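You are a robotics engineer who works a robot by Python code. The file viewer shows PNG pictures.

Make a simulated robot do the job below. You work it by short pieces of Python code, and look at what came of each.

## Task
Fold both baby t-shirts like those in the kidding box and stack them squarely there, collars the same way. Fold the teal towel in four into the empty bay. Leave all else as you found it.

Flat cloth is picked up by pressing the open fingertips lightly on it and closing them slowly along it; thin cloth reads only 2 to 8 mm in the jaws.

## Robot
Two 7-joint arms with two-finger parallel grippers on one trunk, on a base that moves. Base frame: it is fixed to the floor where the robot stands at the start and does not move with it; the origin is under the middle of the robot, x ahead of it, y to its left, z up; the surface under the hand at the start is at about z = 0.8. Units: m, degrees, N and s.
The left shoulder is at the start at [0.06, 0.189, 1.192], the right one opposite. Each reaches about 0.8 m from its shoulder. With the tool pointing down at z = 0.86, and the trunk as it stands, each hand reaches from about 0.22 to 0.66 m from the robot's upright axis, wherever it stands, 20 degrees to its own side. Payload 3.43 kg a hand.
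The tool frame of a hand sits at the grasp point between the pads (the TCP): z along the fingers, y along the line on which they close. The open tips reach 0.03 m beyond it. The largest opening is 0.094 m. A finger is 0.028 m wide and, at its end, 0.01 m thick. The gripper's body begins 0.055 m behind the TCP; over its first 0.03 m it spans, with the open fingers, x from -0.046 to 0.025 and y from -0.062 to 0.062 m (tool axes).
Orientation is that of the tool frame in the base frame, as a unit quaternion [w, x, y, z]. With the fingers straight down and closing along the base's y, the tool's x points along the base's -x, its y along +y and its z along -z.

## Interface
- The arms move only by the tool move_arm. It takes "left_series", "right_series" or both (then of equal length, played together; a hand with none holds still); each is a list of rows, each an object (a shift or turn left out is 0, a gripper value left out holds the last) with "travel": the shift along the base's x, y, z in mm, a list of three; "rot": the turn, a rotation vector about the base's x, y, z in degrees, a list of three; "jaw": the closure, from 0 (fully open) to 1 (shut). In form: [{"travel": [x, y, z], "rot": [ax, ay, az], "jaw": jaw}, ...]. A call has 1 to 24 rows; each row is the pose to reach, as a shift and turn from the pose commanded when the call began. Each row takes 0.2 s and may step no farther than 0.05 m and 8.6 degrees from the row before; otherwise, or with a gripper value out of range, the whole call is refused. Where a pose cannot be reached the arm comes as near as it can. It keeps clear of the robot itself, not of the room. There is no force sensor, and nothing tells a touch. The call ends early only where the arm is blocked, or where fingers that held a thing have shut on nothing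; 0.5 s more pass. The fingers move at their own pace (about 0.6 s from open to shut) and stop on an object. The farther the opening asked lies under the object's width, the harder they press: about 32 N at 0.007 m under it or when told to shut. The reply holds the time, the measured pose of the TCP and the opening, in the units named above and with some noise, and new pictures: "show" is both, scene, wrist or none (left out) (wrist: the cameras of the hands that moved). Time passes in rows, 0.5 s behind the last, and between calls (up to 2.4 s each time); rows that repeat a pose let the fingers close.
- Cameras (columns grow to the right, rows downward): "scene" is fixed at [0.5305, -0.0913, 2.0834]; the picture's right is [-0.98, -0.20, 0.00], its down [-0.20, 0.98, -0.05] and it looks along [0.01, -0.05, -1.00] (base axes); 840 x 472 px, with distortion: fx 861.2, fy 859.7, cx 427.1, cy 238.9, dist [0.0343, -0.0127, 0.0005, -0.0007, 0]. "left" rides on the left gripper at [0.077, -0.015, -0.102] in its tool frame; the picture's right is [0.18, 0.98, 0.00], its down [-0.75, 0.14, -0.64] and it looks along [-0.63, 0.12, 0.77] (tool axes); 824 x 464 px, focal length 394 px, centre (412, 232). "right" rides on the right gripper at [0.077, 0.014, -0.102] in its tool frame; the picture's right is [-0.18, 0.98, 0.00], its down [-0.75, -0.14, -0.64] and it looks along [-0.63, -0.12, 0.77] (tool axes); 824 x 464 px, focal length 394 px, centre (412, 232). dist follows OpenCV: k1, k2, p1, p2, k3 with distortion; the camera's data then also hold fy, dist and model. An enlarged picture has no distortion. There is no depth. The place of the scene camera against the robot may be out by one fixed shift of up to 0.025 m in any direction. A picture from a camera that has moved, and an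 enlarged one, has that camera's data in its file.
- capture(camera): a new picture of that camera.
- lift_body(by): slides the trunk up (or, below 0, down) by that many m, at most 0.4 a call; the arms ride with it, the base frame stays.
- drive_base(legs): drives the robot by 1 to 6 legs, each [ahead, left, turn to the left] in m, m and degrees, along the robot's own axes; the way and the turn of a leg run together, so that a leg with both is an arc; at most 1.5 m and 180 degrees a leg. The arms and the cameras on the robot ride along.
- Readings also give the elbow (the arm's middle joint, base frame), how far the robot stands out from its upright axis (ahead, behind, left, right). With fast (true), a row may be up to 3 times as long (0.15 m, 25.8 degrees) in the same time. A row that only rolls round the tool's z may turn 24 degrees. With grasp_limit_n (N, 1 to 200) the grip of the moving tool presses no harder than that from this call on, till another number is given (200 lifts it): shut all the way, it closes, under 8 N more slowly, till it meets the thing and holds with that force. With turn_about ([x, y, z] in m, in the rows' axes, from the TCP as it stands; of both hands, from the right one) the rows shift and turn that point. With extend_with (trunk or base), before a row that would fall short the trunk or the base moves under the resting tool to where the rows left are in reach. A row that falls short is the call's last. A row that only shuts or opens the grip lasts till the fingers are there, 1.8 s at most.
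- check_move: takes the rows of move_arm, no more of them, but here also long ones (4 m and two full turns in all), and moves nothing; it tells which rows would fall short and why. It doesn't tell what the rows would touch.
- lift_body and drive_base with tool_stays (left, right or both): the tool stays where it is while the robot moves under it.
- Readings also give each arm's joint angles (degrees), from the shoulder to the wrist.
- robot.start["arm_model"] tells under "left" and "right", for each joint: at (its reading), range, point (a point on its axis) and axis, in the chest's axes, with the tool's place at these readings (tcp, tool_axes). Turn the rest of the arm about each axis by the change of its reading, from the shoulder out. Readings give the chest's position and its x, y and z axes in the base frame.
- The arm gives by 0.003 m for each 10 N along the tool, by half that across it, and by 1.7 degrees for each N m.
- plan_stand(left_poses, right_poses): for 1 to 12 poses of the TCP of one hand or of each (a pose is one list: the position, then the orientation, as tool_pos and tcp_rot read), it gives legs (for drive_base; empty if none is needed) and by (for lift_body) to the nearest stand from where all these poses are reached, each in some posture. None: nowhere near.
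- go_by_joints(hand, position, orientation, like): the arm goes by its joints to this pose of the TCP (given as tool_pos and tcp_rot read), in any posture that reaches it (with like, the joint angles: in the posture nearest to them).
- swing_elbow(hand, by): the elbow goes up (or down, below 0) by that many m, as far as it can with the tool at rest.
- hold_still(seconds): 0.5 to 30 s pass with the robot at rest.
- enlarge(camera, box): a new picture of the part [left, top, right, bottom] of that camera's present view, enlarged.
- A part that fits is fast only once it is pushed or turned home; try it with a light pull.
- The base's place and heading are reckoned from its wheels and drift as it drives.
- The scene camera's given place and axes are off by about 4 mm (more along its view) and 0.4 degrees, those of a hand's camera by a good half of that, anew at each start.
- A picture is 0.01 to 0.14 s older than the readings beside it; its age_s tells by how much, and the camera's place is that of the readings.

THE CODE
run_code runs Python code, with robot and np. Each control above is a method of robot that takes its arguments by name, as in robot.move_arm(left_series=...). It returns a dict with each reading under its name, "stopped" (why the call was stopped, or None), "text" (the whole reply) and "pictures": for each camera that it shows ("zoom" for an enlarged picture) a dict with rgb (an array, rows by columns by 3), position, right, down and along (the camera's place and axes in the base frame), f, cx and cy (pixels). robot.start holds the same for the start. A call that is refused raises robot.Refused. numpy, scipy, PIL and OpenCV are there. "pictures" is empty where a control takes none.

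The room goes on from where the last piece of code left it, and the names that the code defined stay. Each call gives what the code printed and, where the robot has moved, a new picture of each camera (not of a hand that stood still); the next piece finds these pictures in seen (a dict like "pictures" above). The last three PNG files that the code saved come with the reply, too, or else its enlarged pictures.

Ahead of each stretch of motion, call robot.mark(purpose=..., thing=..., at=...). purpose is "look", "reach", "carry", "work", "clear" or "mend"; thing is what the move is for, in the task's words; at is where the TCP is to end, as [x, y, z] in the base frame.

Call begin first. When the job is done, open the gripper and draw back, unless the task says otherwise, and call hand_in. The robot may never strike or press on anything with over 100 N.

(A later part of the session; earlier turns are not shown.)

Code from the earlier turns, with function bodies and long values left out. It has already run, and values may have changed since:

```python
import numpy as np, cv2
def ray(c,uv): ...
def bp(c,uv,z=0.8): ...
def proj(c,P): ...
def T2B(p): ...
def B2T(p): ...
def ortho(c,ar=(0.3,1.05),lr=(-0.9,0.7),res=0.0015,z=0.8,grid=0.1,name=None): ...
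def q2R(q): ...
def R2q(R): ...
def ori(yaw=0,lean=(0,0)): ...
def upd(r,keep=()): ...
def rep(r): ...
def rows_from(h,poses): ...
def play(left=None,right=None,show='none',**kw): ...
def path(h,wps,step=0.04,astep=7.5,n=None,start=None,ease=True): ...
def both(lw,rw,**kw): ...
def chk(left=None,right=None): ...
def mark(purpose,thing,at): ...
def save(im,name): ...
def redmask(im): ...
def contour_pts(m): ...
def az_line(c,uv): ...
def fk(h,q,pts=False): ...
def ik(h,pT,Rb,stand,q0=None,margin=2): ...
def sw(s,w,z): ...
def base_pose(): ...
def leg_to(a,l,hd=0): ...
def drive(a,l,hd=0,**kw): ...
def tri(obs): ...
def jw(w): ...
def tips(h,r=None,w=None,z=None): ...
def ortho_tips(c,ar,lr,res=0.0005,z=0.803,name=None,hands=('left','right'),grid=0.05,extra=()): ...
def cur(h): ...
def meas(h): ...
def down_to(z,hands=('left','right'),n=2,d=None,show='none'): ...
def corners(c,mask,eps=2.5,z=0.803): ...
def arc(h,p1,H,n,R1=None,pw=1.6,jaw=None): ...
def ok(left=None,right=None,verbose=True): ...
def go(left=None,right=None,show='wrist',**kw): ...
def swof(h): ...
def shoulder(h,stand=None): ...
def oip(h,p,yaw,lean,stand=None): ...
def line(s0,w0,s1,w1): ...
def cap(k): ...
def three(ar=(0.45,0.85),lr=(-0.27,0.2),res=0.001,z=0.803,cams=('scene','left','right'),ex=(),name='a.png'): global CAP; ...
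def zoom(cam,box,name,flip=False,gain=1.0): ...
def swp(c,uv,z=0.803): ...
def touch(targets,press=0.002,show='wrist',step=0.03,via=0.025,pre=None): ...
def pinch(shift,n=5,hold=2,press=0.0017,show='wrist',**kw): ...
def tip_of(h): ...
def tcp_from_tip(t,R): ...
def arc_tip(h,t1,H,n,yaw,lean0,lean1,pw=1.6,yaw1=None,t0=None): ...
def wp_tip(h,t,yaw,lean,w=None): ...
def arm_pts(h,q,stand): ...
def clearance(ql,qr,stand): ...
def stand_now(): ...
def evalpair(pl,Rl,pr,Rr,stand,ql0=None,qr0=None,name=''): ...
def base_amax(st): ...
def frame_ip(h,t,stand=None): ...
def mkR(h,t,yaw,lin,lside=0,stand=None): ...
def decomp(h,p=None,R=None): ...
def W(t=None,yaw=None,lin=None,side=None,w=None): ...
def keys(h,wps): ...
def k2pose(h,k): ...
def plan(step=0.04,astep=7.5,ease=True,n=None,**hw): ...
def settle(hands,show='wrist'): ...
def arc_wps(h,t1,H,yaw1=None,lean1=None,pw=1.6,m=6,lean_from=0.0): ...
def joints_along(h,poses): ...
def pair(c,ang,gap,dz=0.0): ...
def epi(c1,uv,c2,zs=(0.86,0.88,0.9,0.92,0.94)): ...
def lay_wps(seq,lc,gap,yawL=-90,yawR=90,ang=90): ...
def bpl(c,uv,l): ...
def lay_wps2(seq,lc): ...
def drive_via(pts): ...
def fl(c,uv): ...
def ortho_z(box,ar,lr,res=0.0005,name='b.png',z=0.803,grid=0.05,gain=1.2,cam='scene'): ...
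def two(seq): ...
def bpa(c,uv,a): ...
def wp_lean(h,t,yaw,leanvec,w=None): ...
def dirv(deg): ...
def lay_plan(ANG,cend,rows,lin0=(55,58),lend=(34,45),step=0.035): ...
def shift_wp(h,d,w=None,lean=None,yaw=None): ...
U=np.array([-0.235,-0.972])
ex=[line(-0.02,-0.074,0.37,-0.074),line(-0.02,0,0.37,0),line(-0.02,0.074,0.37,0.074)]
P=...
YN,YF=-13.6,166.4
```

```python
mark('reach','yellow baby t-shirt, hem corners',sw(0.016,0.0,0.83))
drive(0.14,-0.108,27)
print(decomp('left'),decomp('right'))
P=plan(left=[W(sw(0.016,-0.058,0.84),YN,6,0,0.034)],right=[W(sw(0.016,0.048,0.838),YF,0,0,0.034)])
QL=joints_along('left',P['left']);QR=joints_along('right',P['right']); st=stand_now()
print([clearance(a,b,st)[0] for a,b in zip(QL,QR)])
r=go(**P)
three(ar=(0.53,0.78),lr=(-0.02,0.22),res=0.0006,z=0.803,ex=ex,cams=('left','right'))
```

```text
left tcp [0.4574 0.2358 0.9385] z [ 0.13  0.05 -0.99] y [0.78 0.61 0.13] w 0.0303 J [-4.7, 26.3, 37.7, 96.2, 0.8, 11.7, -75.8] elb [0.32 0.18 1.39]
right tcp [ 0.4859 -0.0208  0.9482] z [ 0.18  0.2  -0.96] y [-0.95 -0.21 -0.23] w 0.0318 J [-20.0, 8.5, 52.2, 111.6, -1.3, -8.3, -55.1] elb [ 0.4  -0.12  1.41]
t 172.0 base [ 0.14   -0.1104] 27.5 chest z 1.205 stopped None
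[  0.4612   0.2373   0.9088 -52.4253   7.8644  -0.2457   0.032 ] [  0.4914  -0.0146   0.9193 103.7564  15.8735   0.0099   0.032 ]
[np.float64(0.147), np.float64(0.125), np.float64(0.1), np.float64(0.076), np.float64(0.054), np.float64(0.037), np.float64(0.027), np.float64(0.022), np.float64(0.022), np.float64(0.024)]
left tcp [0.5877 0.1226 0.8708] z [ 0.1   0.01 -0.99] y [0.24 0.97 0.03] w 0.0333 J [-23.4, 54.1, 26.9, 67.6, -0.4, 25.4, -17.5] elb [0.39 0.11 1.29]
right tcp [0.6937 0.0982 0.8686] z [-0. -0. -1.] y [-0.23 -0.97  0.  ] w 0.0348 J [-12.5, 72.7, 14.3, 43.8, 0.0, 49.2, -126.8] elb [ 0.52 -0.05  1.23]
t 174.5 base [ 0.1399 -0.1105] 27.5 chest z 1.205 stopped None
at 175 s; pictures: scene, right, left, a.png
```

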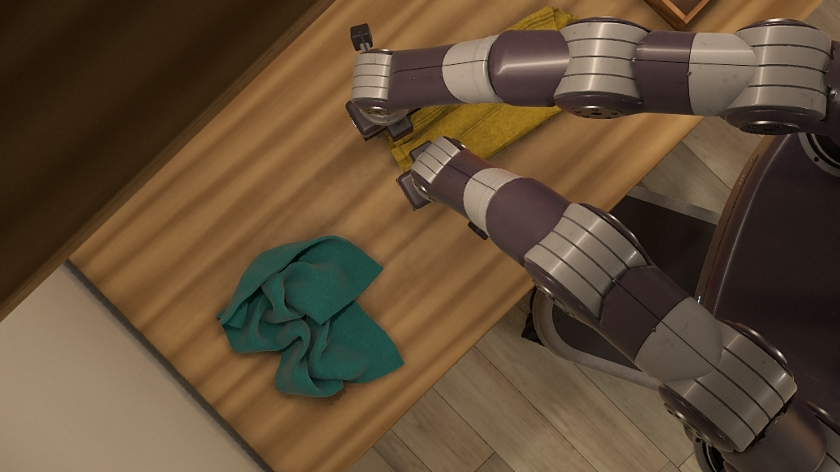

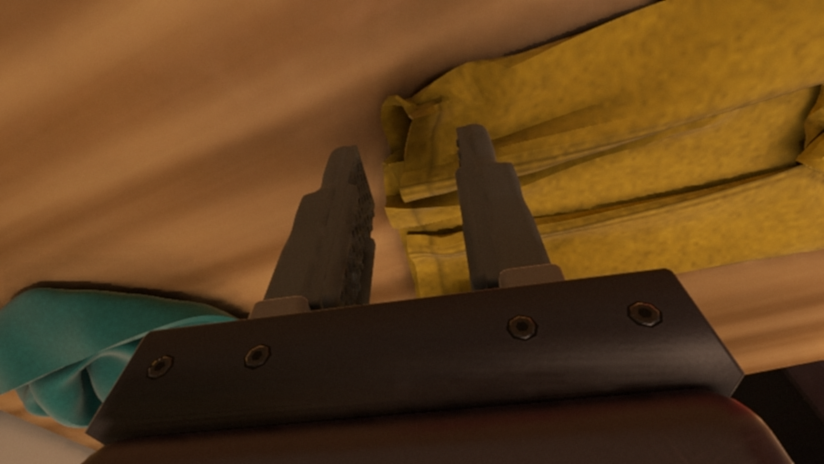

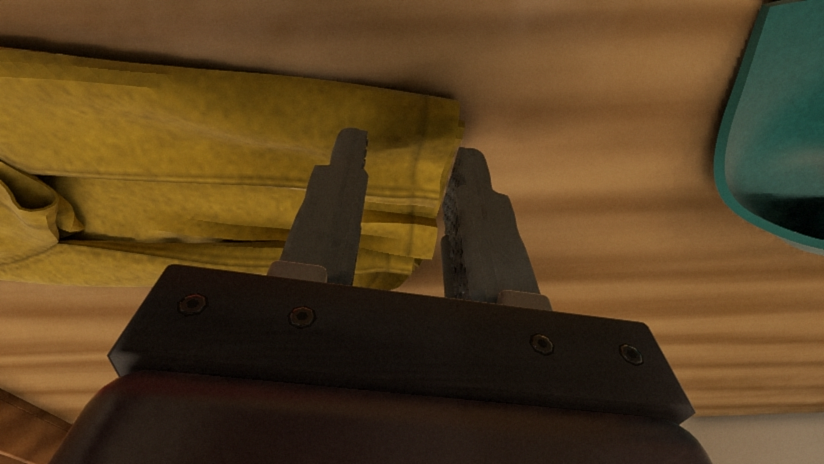

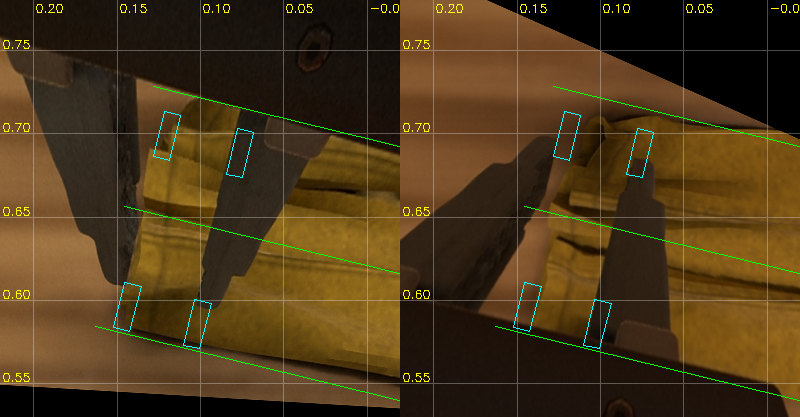

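```python
r=go(**plan(step=0.013,left=[W(sw(0.015,-0.055,0.805))],right=[W(sw(0.020,0.052,0.799),w=0.036)]),show='none')
settle(['left','right'])
mark('work','yellow baby t-shirt, hem up to the collar',sw(0.30,0,0.85))
r=pinch({'left':0.012*U,'right':0.012*U},n=4)
zoom('right',[310,50,490,190],'b.png',gain=1.6); zoom('left',[320,50,500,190],'c.png',gain=1.6)
print(swof('left'),swof('right'))
```

```text
left tcp [0.5915 0.1231 0.8382] z [ 0.1   0.01 -0.99] y [0.24 0.97 0.03] w 0.0333 J [-23.3, 60.4, 24.5, 64.9, -0.2, 24.2, -17.8] elb [0.4  0.11 1.26]
right tcp [0.6967 0.0936 0.8294] z [-0. -0. -1.] y [-0.24 -0.97  0.  ] w 0.0348 J [-11.8, 82.4, 5.0, 45.8, 0.1, 46.8, -127.3] elb [ 0.52 -0.05  1.2 ]
t 175.8 base [ 0.14   -0.1104] 27.5 chest z 1.2013 stopped None
give {'left': 0.0034, 'right': 0.0004}
give {'left': 0.0034, 'right': 0.0019}
left tcp [0.5889 0.1116 0.8382] z [ 0.11  0.   -0.99] y [0.23 0.97 0.03] w 0.0022 J [-24.7, 59.6, 25.2, 65.9, -0.4, 23.1, -15.9] elb [0.4  0.1  1.26]
right tcp [0.6941 0.0818 0.8277] z [-0.01  0.   -1.  ] y [-0.24 -0.97 -0.  ] w 0.0033 J [-11.0, 79.7, 7.0, 49.2, 0.4, 44.1, -128.4] elb [ 0.53 -0.05  1.2 ]
t 178.4 base [ 0.14   -0.1104] 27.5 chest z 1.2013 stopped None
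[ 0.0287 -0.0575  0.8382] [0.0329 0.0518 0.8277]
at 178 s; pictures: scene, right, left, b.png, c.png
```

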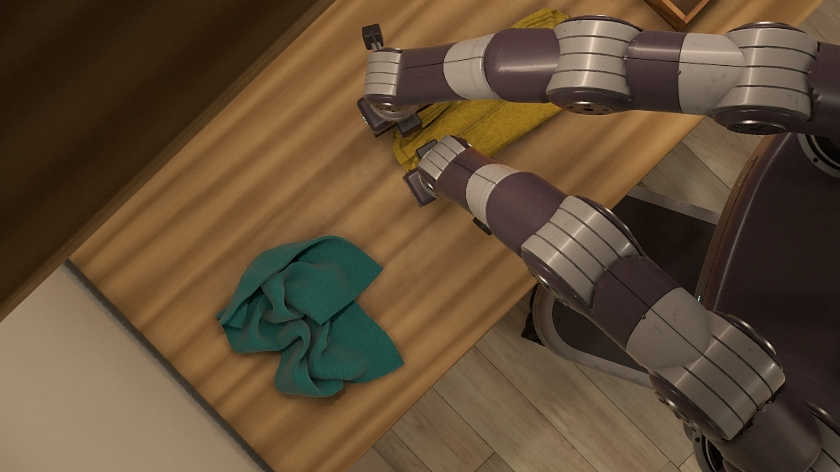

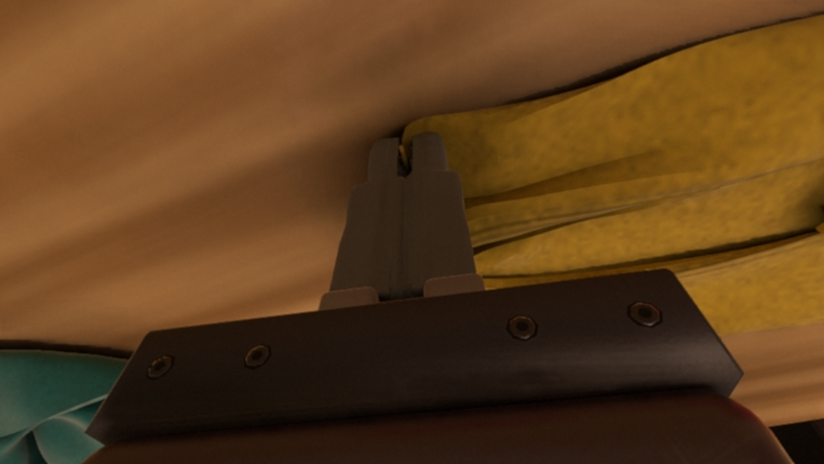

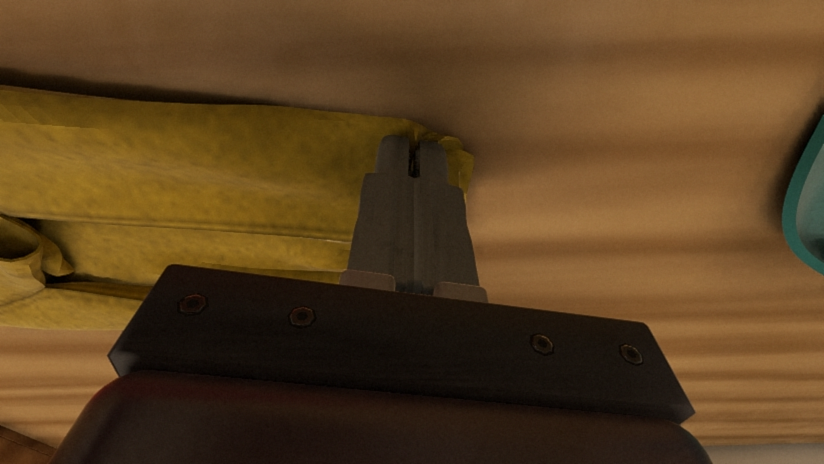

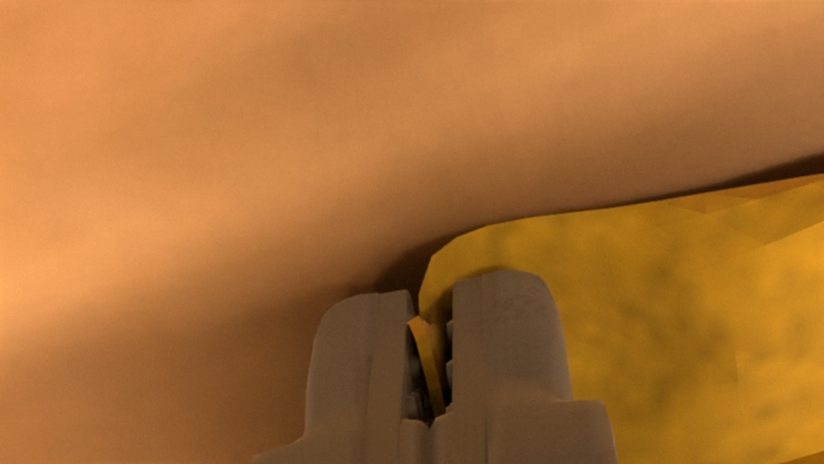

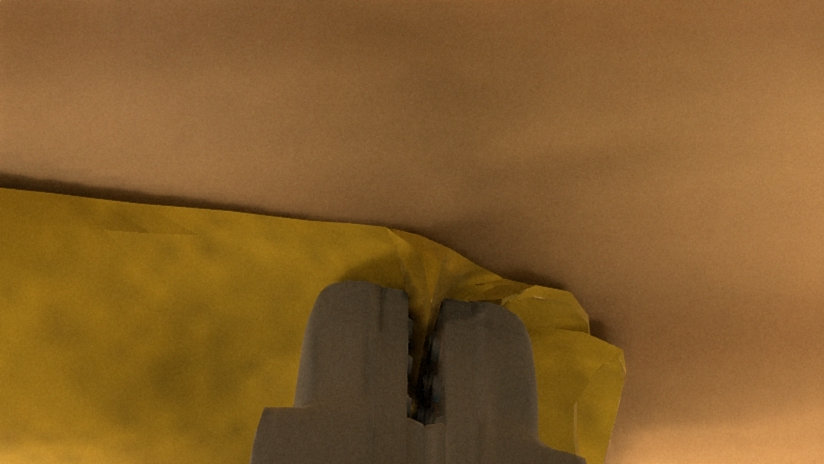

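```python
mark('mend','yellow baby t-shirt, near hem corner',sw(0.026,-0.055,0.838))
P=plan(step=0.008,left=[W(sw(0.024,-0.055,0.815),w=0.02),W(sw(0.012,-0.054,0.824),w=0.042),W(sw(0.011,-0.054,0.8045))])
r=go(**P); settle(['left'])
zoom('left',[290,30,550,220],'a.png',gain=1.6)
```

```text
left tcp [0.5936 0.1264 0.8383] z [ 0.1   0.01 -0.99] y [0.24 0.97 0.03] w 0.0411 J [-23.0, 61.0, 24.1, 64.1, -0.5, 24.9, -17.6] elb [0.4  0.11 1.26]
right tcp [0.6939 0.0818 0.8278] z [-0.  0. -1.] y [-0.24 -0.97 -0.  ] w 0.0033 J [-11.0, 79.7, 7.1, 49.2, 0.4, 44.0, -128.4] elb [ 0.53 -0.05  1.2 ]
t 179.9 base [ 0.14   -0.1104] 27.5 chest z 1.2015 stopped None
give {'left': 0.004}
at 180 s; pictures: scene, left, a.png
```

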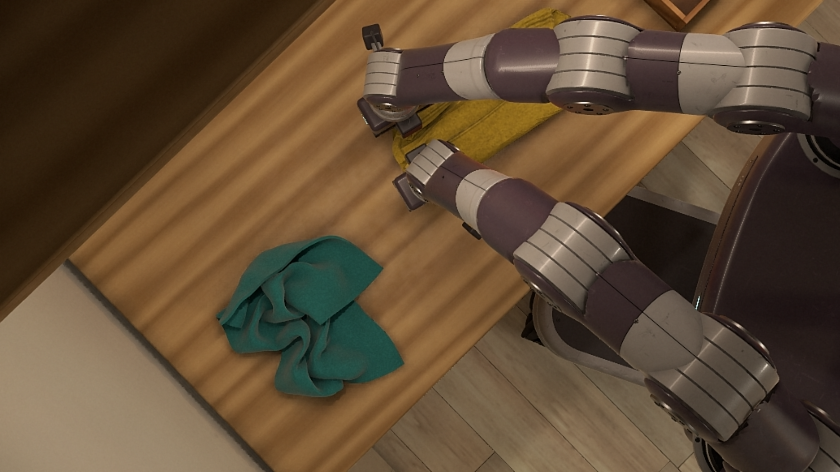

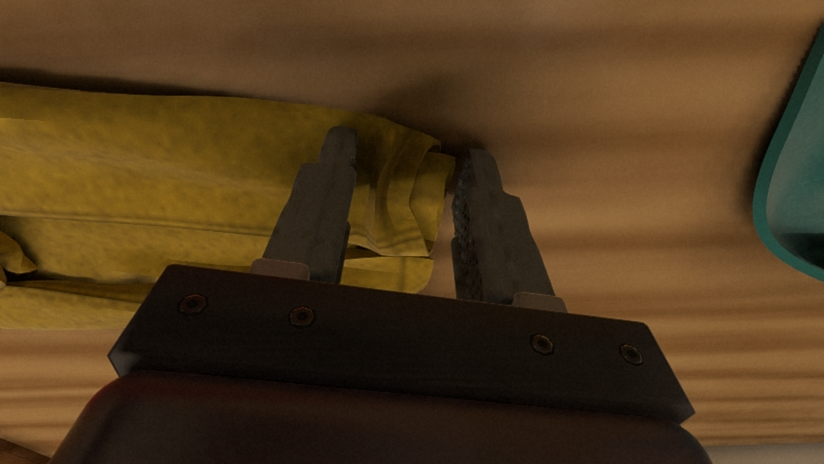

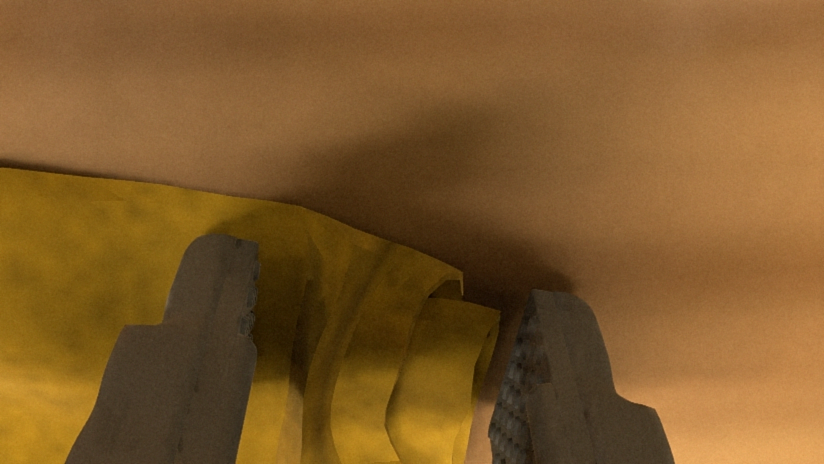

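```python
k=decomp('left'); k[2]=0.8045
r=go(**plan(left=[W(k[:3],side=-5)]),show='none'); print(meas('left')[2]-cur('left')[2])
r=pinch({'left':0.015*U},n=5,press=0.0025)
zoom('left',[320,50,500,190],'c.png',gain=1.6); print(swof('left'))
```

```text
left tcp [0.5931 0.1293 0.8366] z [ 0.11 -0.08 -0.99] y [ 0.24  0.97 -0.05] w 0.0414 J [-20.5, 61.1, 24.5, 63.7, 11.9, 25.2, -30.9] elb [0.4  0.12 1.26]
right tcp [0.6941 0.0821 0.8277] z [-0.  0. -1.] y [-0.24 -0.97 -0.  ] w 0.0033 J [-11.0, 79.7, 7.0, 49.2, 0.4, 44.2, -128.4] elb [ 0.53 -0.05  1.2 ]
t 180.5 base [ 0.14   -0.1104] 27.5 chest z 1.2013 stopped None
0.00237820420743462
left tcp [0.5903 0.1157 0.8371] z [ 0.11 -0.08 -0.99] y [ 0.24  0.97 -0.05] w 0.0089 J [-22.0, 60.1, 25.3, 64.8, 12.3, 24.1, -29.9] elb [0.4  0.12 1.26]
right tcp [0.6941 0.0819 0.8277] z [-0.  0. -1.] y [-0.24 -0.97 -0.  ] w 0.0033 J [-11.0, 79.7, 7.0, 49.2, 0.4, 44.1, -128.4] elb [ 0.53 -0.05  1.2 ]
t 187.2 base [ 0.14   -0.1104] 27.5 chest z 1.2013 stopped None
[ 0.0244 -0.057   0.8371]
at 187 s; pictures: scene, left, c.png
```

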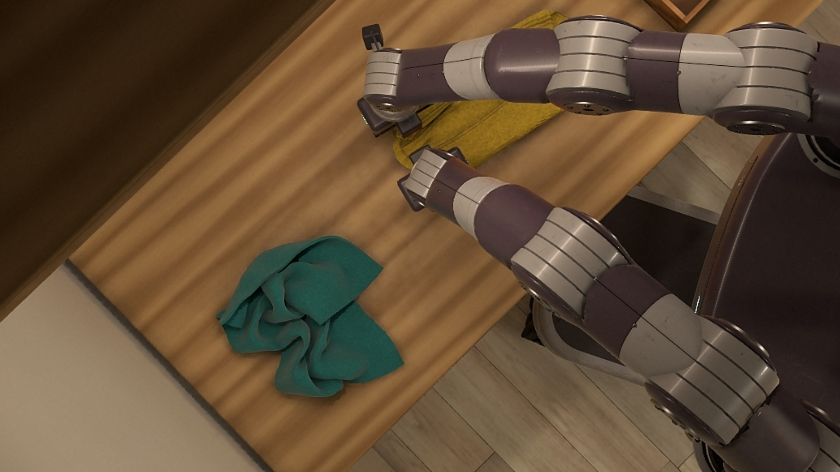

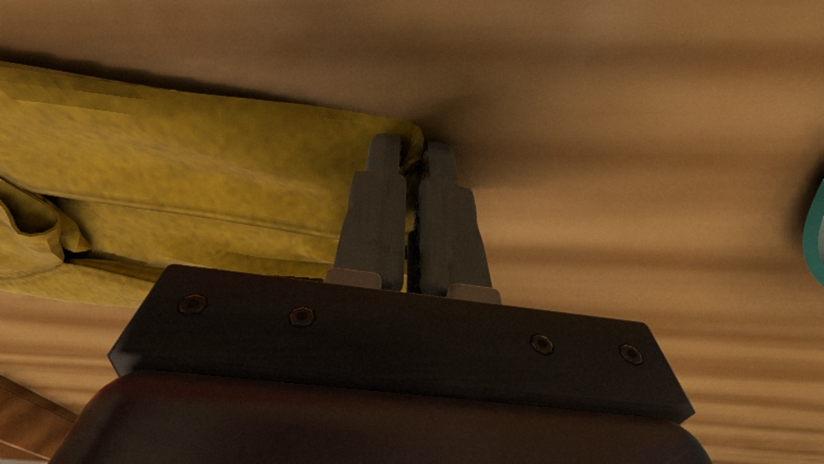

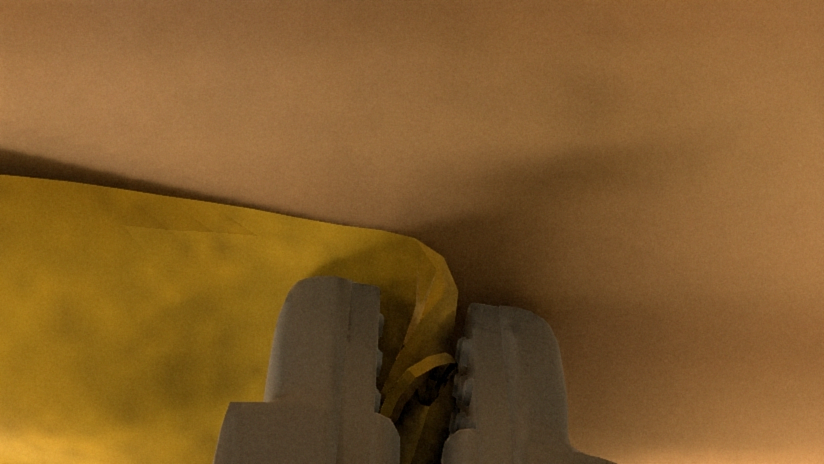

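```python
mark('work','yellow baby t-shirt, hem up to the collar',sw(0.30,0,0.85))
P=plan(step=0.028,left=arc_wps('left',sw(0.292,-0.049,0.806+0.028),0.085,lean1={'lin':6}),right=arc_wps('right',sw(0.287,0.064,0.798+0.028),0.085,lean1={'lin':0}))
r=go(**P)
three(ar=(0.47,0.72),lr=(-0.26,0.03),res=0.0007,z=0.81,ex=ex+[line(0.175,-0.1,0.175,0.1),line(0.345,-0.1,0.345,0.1)])
```

```text
left tcp [ 0.5314 -0.1458  0.8639] z [ 0.1  -0.05 -0.99] y [ 0.24  0.97 -0.02] w 0.0056 J [-56.2, 56.0, 24.3, 68.7, -0.9, 24.9, 16.3] elb [ 0.36 -0.05  1.28]
right tcp [ 0.6457 -0.1682  0.8562] z [-0.    0.01 -1.  ] y [-0.23 -0.97 -0.01] w 0.0033 J [15.2, 46.5, 28.9, 91.1, 1.2, 13.4, -155.5] elb [ 0.55 -0.19  1.32]
t 190.8 base [ 0.14   -0.1104] 27.5 chest z 1.2012 stopped None
at 191 s; pictures: scene, right, left, a.png
```

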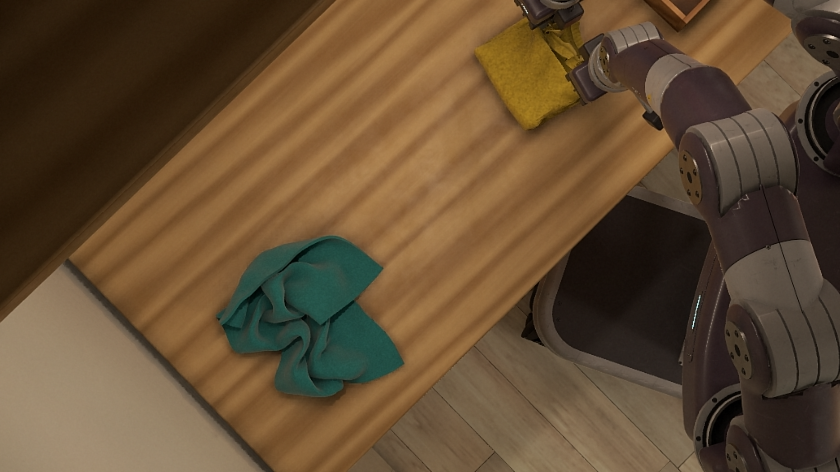

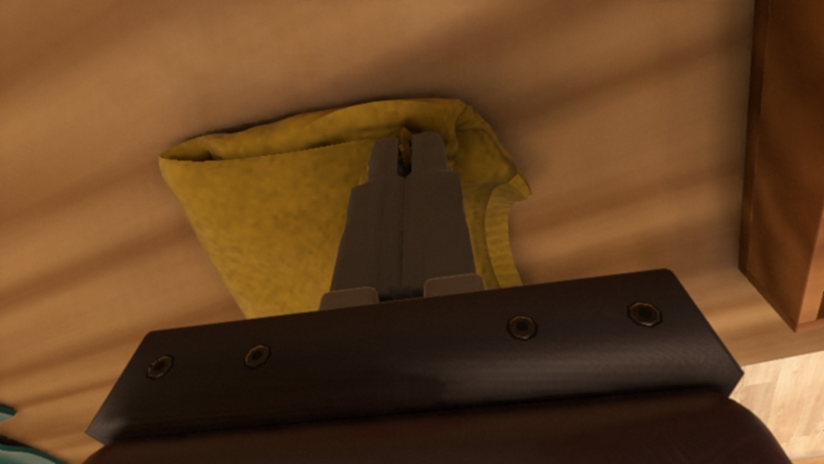

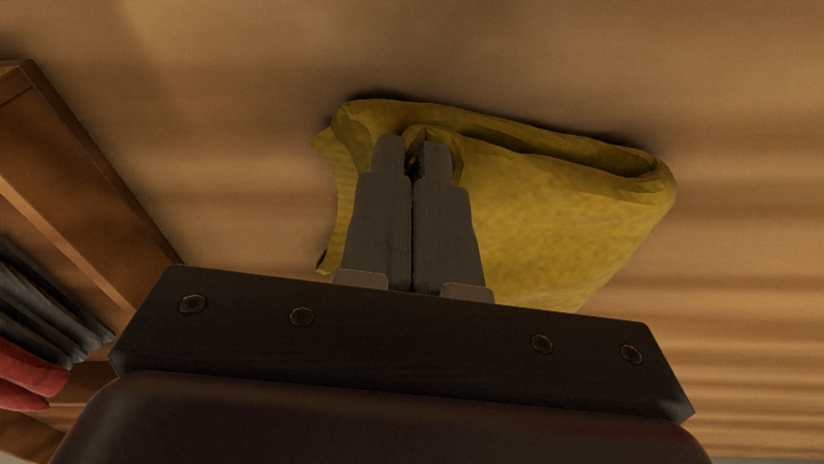

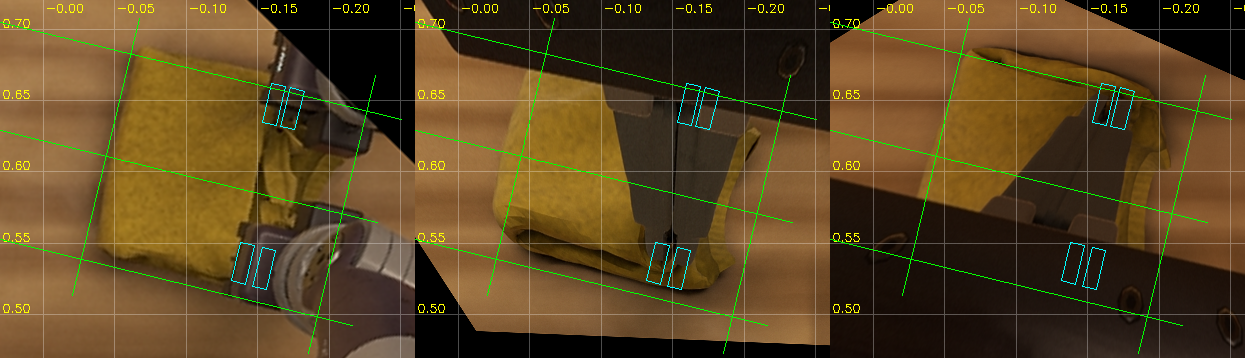

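```python
mark('clear','yellow baby t-shirt, half fold',sw(0.25,0,0.9))
P=plan(step=0.016,left=[W(sw(0.294,-0.049,0.829)),W(sw(0.305,-0.049,0.830),w=0.026),W(sw(0.326,-0.049,0.830)),W(sw(0.332,-0.049,0.855),w=0.038),W(sw(0.26,-0.047,0.875)),W(sw(0.21,-0.046,0.865),w=0.042)],
 right=[W(sw(0.290,0.064,0.821)),W(sw(0.302,0.064,0.822),w=0.026),W(sw(0.323,0.064,0.822)),W(sw(0.329,0.064,0.85),w=0.038),W(sw(0.26,0.063,0.87)),W(sw(0.21,0.062,0.858),w=0.042)])
r=go(**P)
three(ar=(0.47,0.72),lr=(-0.26,0.03),res=0.0007,z=0.815,ex=ex+[line(0.175,-0.1,0.175,0.1),line(0.345,-0.1,0.345,0.1)])
```

```text
left tcp [ 0.5534 -0.0674  0.8959] z [ 0.1  -0.03 -0.99] y [ 0.24  0.97 -0.01] w 0.0407 J [-46.6, 48.9, 25.7, 74.3, -0.6, 24.8, 6.1] elb [ 0.37 -0.    1.31]
right tcp [ 0.6624 -0.0929  0.888 ] z [-0. -0. -1.] y [-0.24 -0.97  0.  ] w 0.0414 J [5.2, 46.4, 24.5, 86.3, -0.3, 22.9, -144.1] elb [ 0.53 -0.14  1.33]
t 193.9 base [ 0.14   -0.1104] 27.5 chest z 1.2012 stopped None
at 194 s; pictures: scene, right, left, a.png
```

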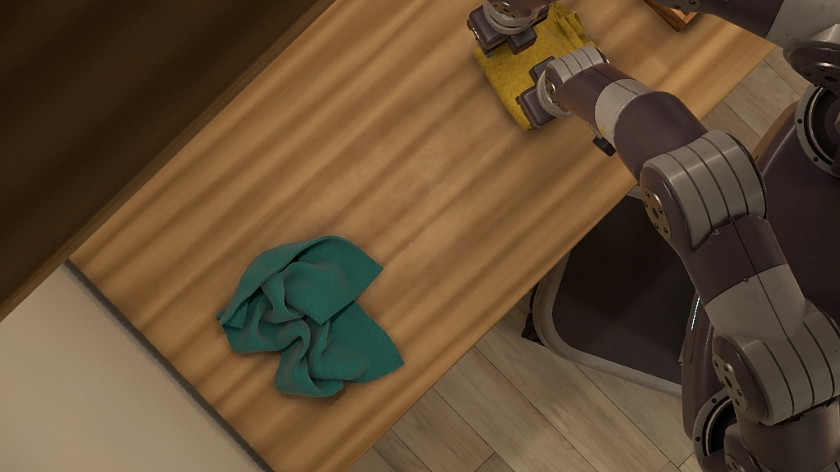

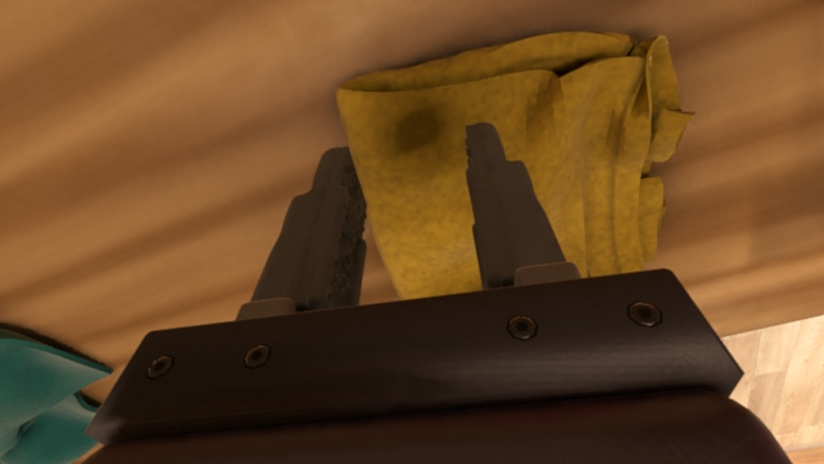

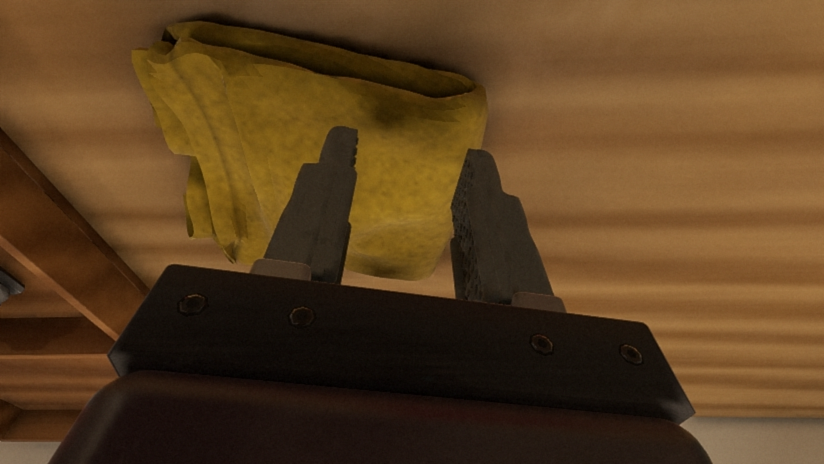

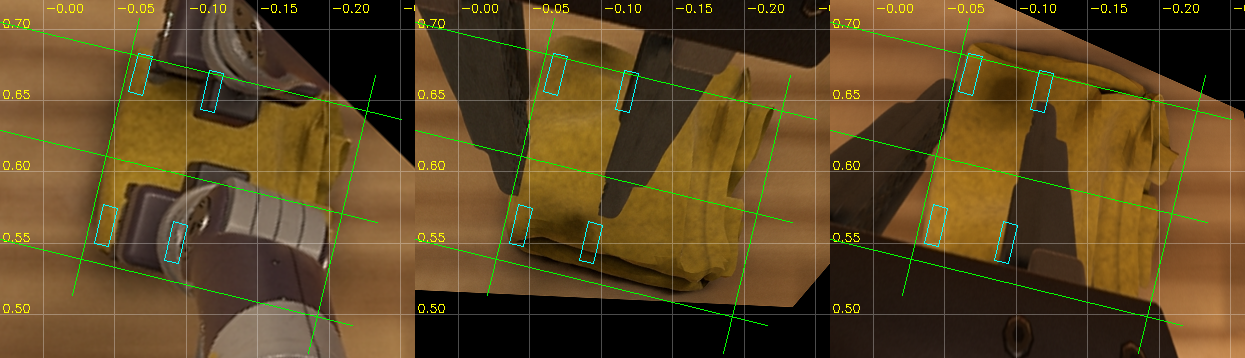

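```python
mark('reach','folded yellow baby t-shirt, closed end',sw(0.19,0,0.835))
P=plan(step=0.016,left=[W(sw(0.192,-0.044,0.835)),W(sw(0.191,-0.044,0.8075))],right=[W(sw(0.193,0.062,0.828)),W(sw(0.192,0.062,0.7985))])
r=go(**P); settle(['left','right'])
zoom('right',[280,30,540,220],'b.png',gain=1.6); zoom('left',[290,30,550,220],'c.png',gain=1.6)
```

```text
left tcp [ 0.5603 -0.0496  0.841 ] z [ 0.1  -0.04 -0.99] y [ 0.24  0.97 -0.01] w 0.0403 J [-44.0, 57.9, 26.0, 68.3, 0.6, 21.4, 2.5] elb [0.39 0.   1.27]
right tcp [ 0.6664 -0.0757  0.8324] z [ 0. -0. -1.] y [-0.23 -0.97  0.  ] w 0.0414 J [3.3, 57.0, 24.3, 77.7, -0.4, 21.0, -142.2] elb [ 0.55 -0.13  1.28]
t 195.3 base [ 0.14   -0.1104] 27.5 chest z 1.2019 stopped None
give {'left': 0.0037, 'right': 0.0039}
at 195 s; pictures: scene, right, left, b.png, c.png
```

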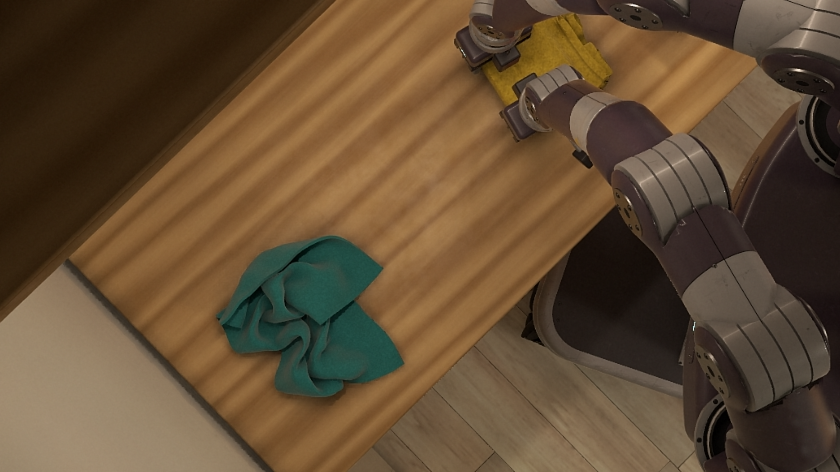

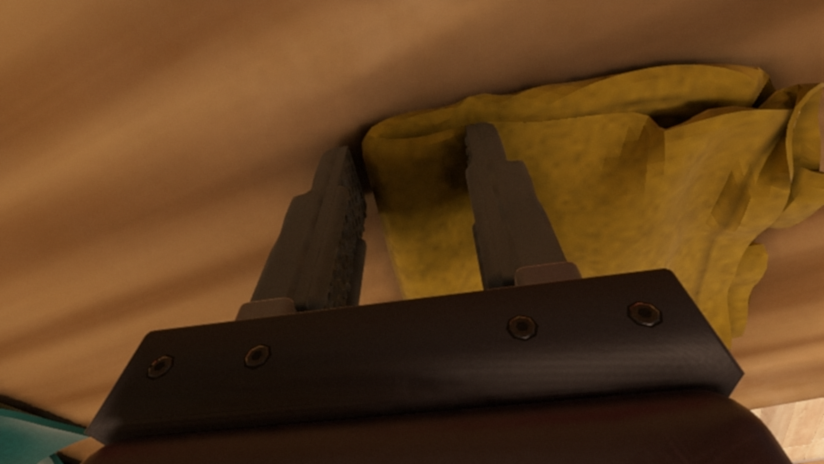

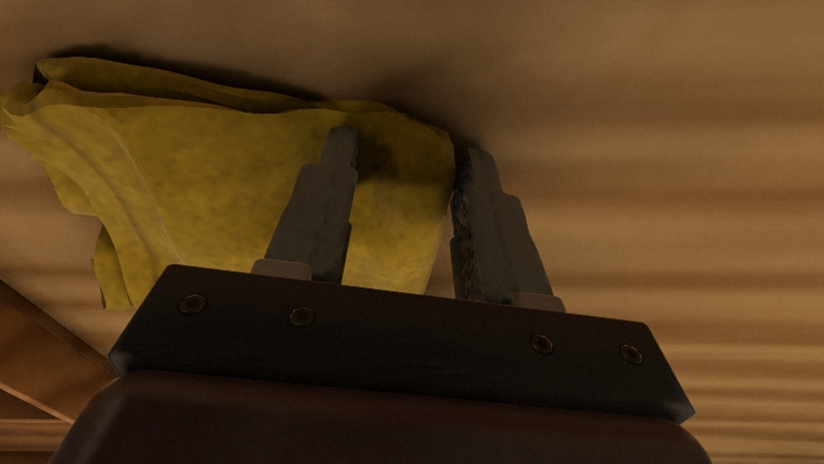

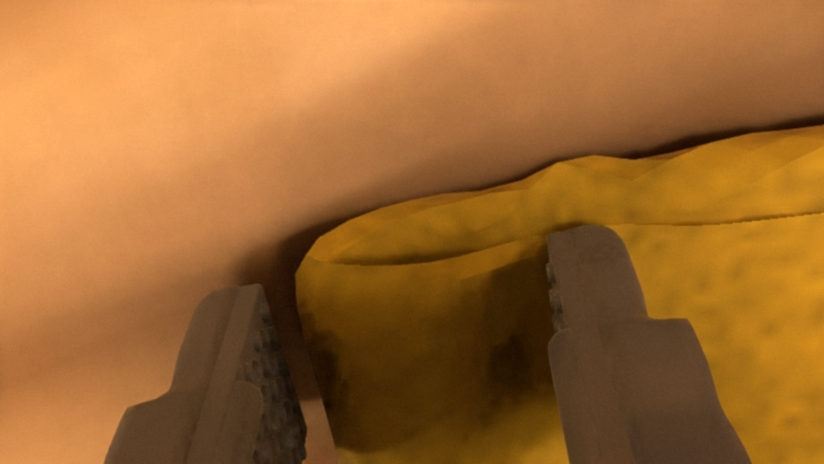

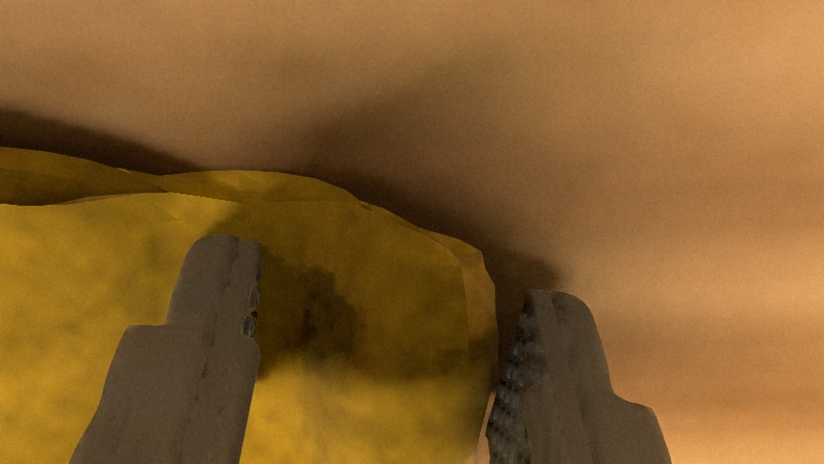

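```python
mark('carry','folded yellow baby t-shirt',[0.53,-0.468,0.915])
r=pinch({'left':0.016*U,'right':0.016*U},n=5,press=0.0012)
zoom('right',[280,30,540,220],'b.png',gain=1.6); zoom('left',[290,30,550,220],'c.png',gain=1.6)
print(swof('left'),swof('right'))
assert r['left_width']>0.005 and r['right_width']>0.005
kl,kr=decomp('left'),decomp('right'); c0=(kl[:3]+kr[:3])/2; dv=kl[:3]-kr[:3]; gap=np.linalg.norm(dv[:2]); ang0=np.degrees(np.arctan2(dv[1],dv[0])); print(c0,gap,ang0,kl,kr)
bp_,hd=base_pose(); fwd=dirv(hd); dy=hd+90-166.4
P=plan(step=0.03,astep=5,**two([(c0+np.r_[0.02*U,0.06],ang0,gap,0.008,YN,YF,6,3),(c0+np.r_[0.03*U,0.15],ang0,gap,0.008,YN,YF,7,3),(np.r_[c0[:2]+[-0.02,0.04],1.03],ang0-14,gap,0.007,YN-14,YF-14,8,5),(np.r_[bp_+0.47*fwd,1.07],hd+90,gap,0.007,YN+dy,YF+dy,12,12)]))
r=go(**P)
```

```text
left tcp [ 0.5568 -0.0649  0.8427] z [ 0.1  -0.03 -0.99] y [ 0.24  0.97 -0.  ] w 0.0081 J [-46.2, 57.8, 25.8, 68.2, -1.3, 21.9, 6.4] elb [ 0.38 -0.01  1.27]
right tcp [ 0.6627 -0.0904  0.8338] z [-0.  0. -1.] y [-0.23 -0.97 -0.  ] w 0.0078 J [5.1, 55.3, 25.4, 79.9, 0.2, 19.5, -144.4] elb [ 0.55 -0.14  1.28]
t 197.5 base [ 0.1399 -0.1105] 27.5 chest z 1.2015 stopped None
[ 0.2078 -0.0472  0.8427] [0.2077 0.0618 0.8338]
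[ 0.6115 -0.0778  0.8056] 0.10600519389633681 165.8679293744754 [  0.5601  -0.0649   0.81   -13.6      5.9967   0.1991   0.    ] [  0.6629  -0.0907   0.8012 166.4      0.       0.       0.    ]
left tcp [0.525  0.1524 1.1035] z [ 0.21  0.04 -0.98] y [0.86 0.46 0.2 ] w 0.0074 J [-18.9, 13.3, 23.1, 96.4, -0.7, 35.0, -70.2] elb [0.26 0.11 1.46]
right tcp [0.5765 0.0559 1.096 ] z [ 0.14  0.15 -0.98] y [-0.87 -0.45 -0.19] w 0.0074 J [-18.1, 16.8, 18.4, 99.6, 0.3, 33.4, -72.5] elb [ 0.39 -0.13  1.46]
t 201.7 base [ 0.14   -0.1104] 27.5 chest z 1.2014 stopped None
at 202 s; pictures: scene, right, left, b.png, c.png
```

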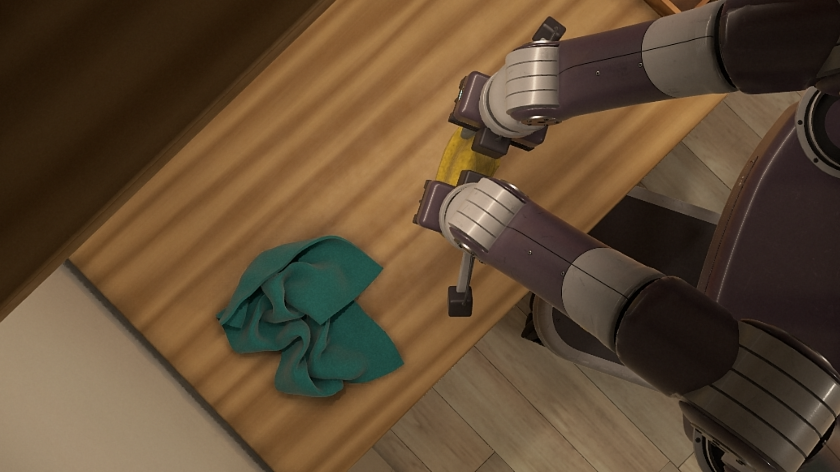

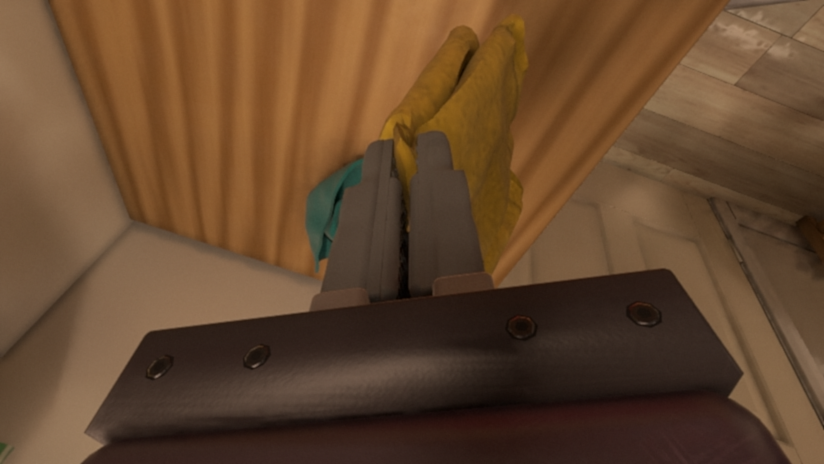

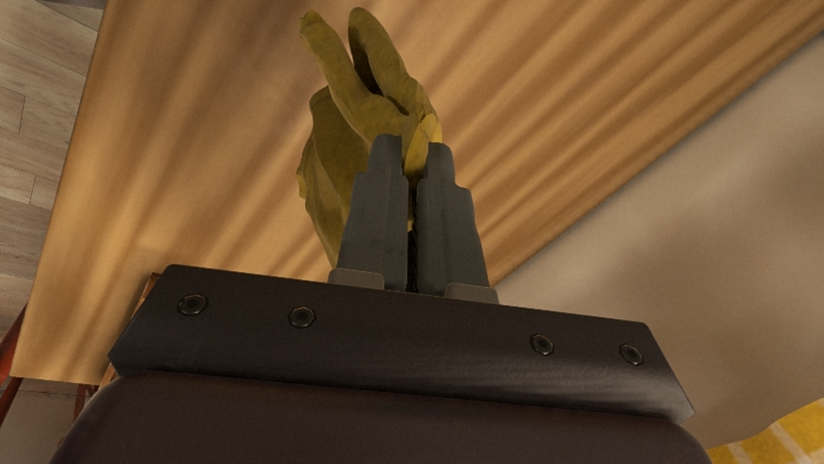

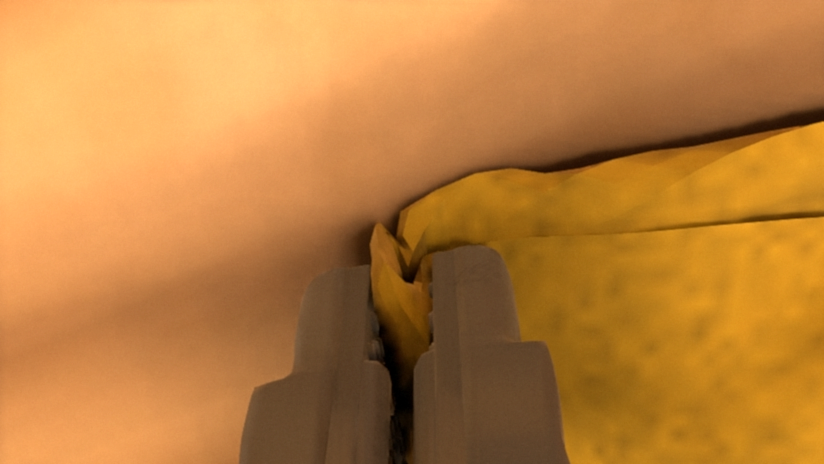

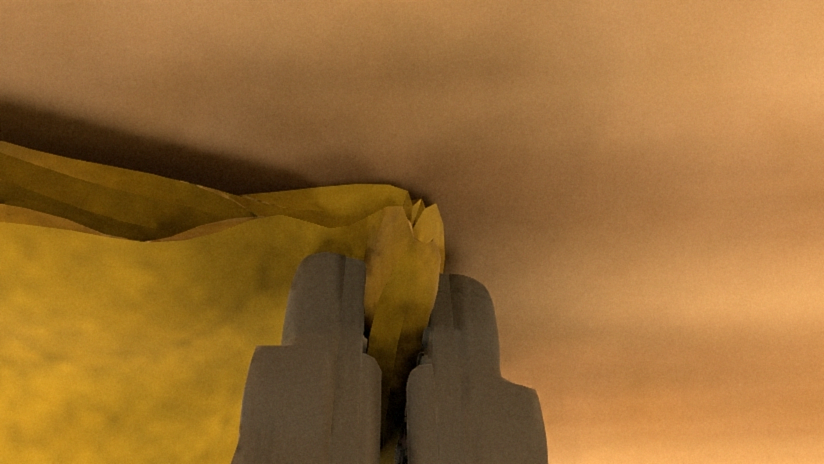

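```python
r=drive_via([(0.095,-0.26,5),(0.102,-0.465,0)])
three(ar=(0.42,0.85),lr=(-0.68,-0.25),res=0.001,z=0.862,cams=('left','right'))
zoom('left',[230,0,560,240],'b.png',gain=1.5); zoom('right',[280,0,610,240],'c.png',gain=1.5)
```

```text
left tcp [ 0.5629 -0.4052  1.1029] z [ 0.2  -0.06 -0.98] y [0.98 0.01 0.2 ] w 0.0074 J [-19.0, 13.3, 23.2, 96.4, -0.5, 35.0, -70.7] elb [ 0.31 -0.32  1.46]
right tcp [ 0.5649 -0.5141  1.096 ] z [ 0.19  0.07 -0.98] y [-0.98 -0.   -0.19] w 0.007 J [-18.1, 16.7, 18.4, 99.6, 0.3, 33.4, -72.6] elb [ 0.32 -0.59  1.46]
t 207.1 base [ 0.1017 -0.459 ] 0.1 chest z 1.2014 stopped None
at 208 s; pictures: scene, right, left, a.png, b.png, c.png
```

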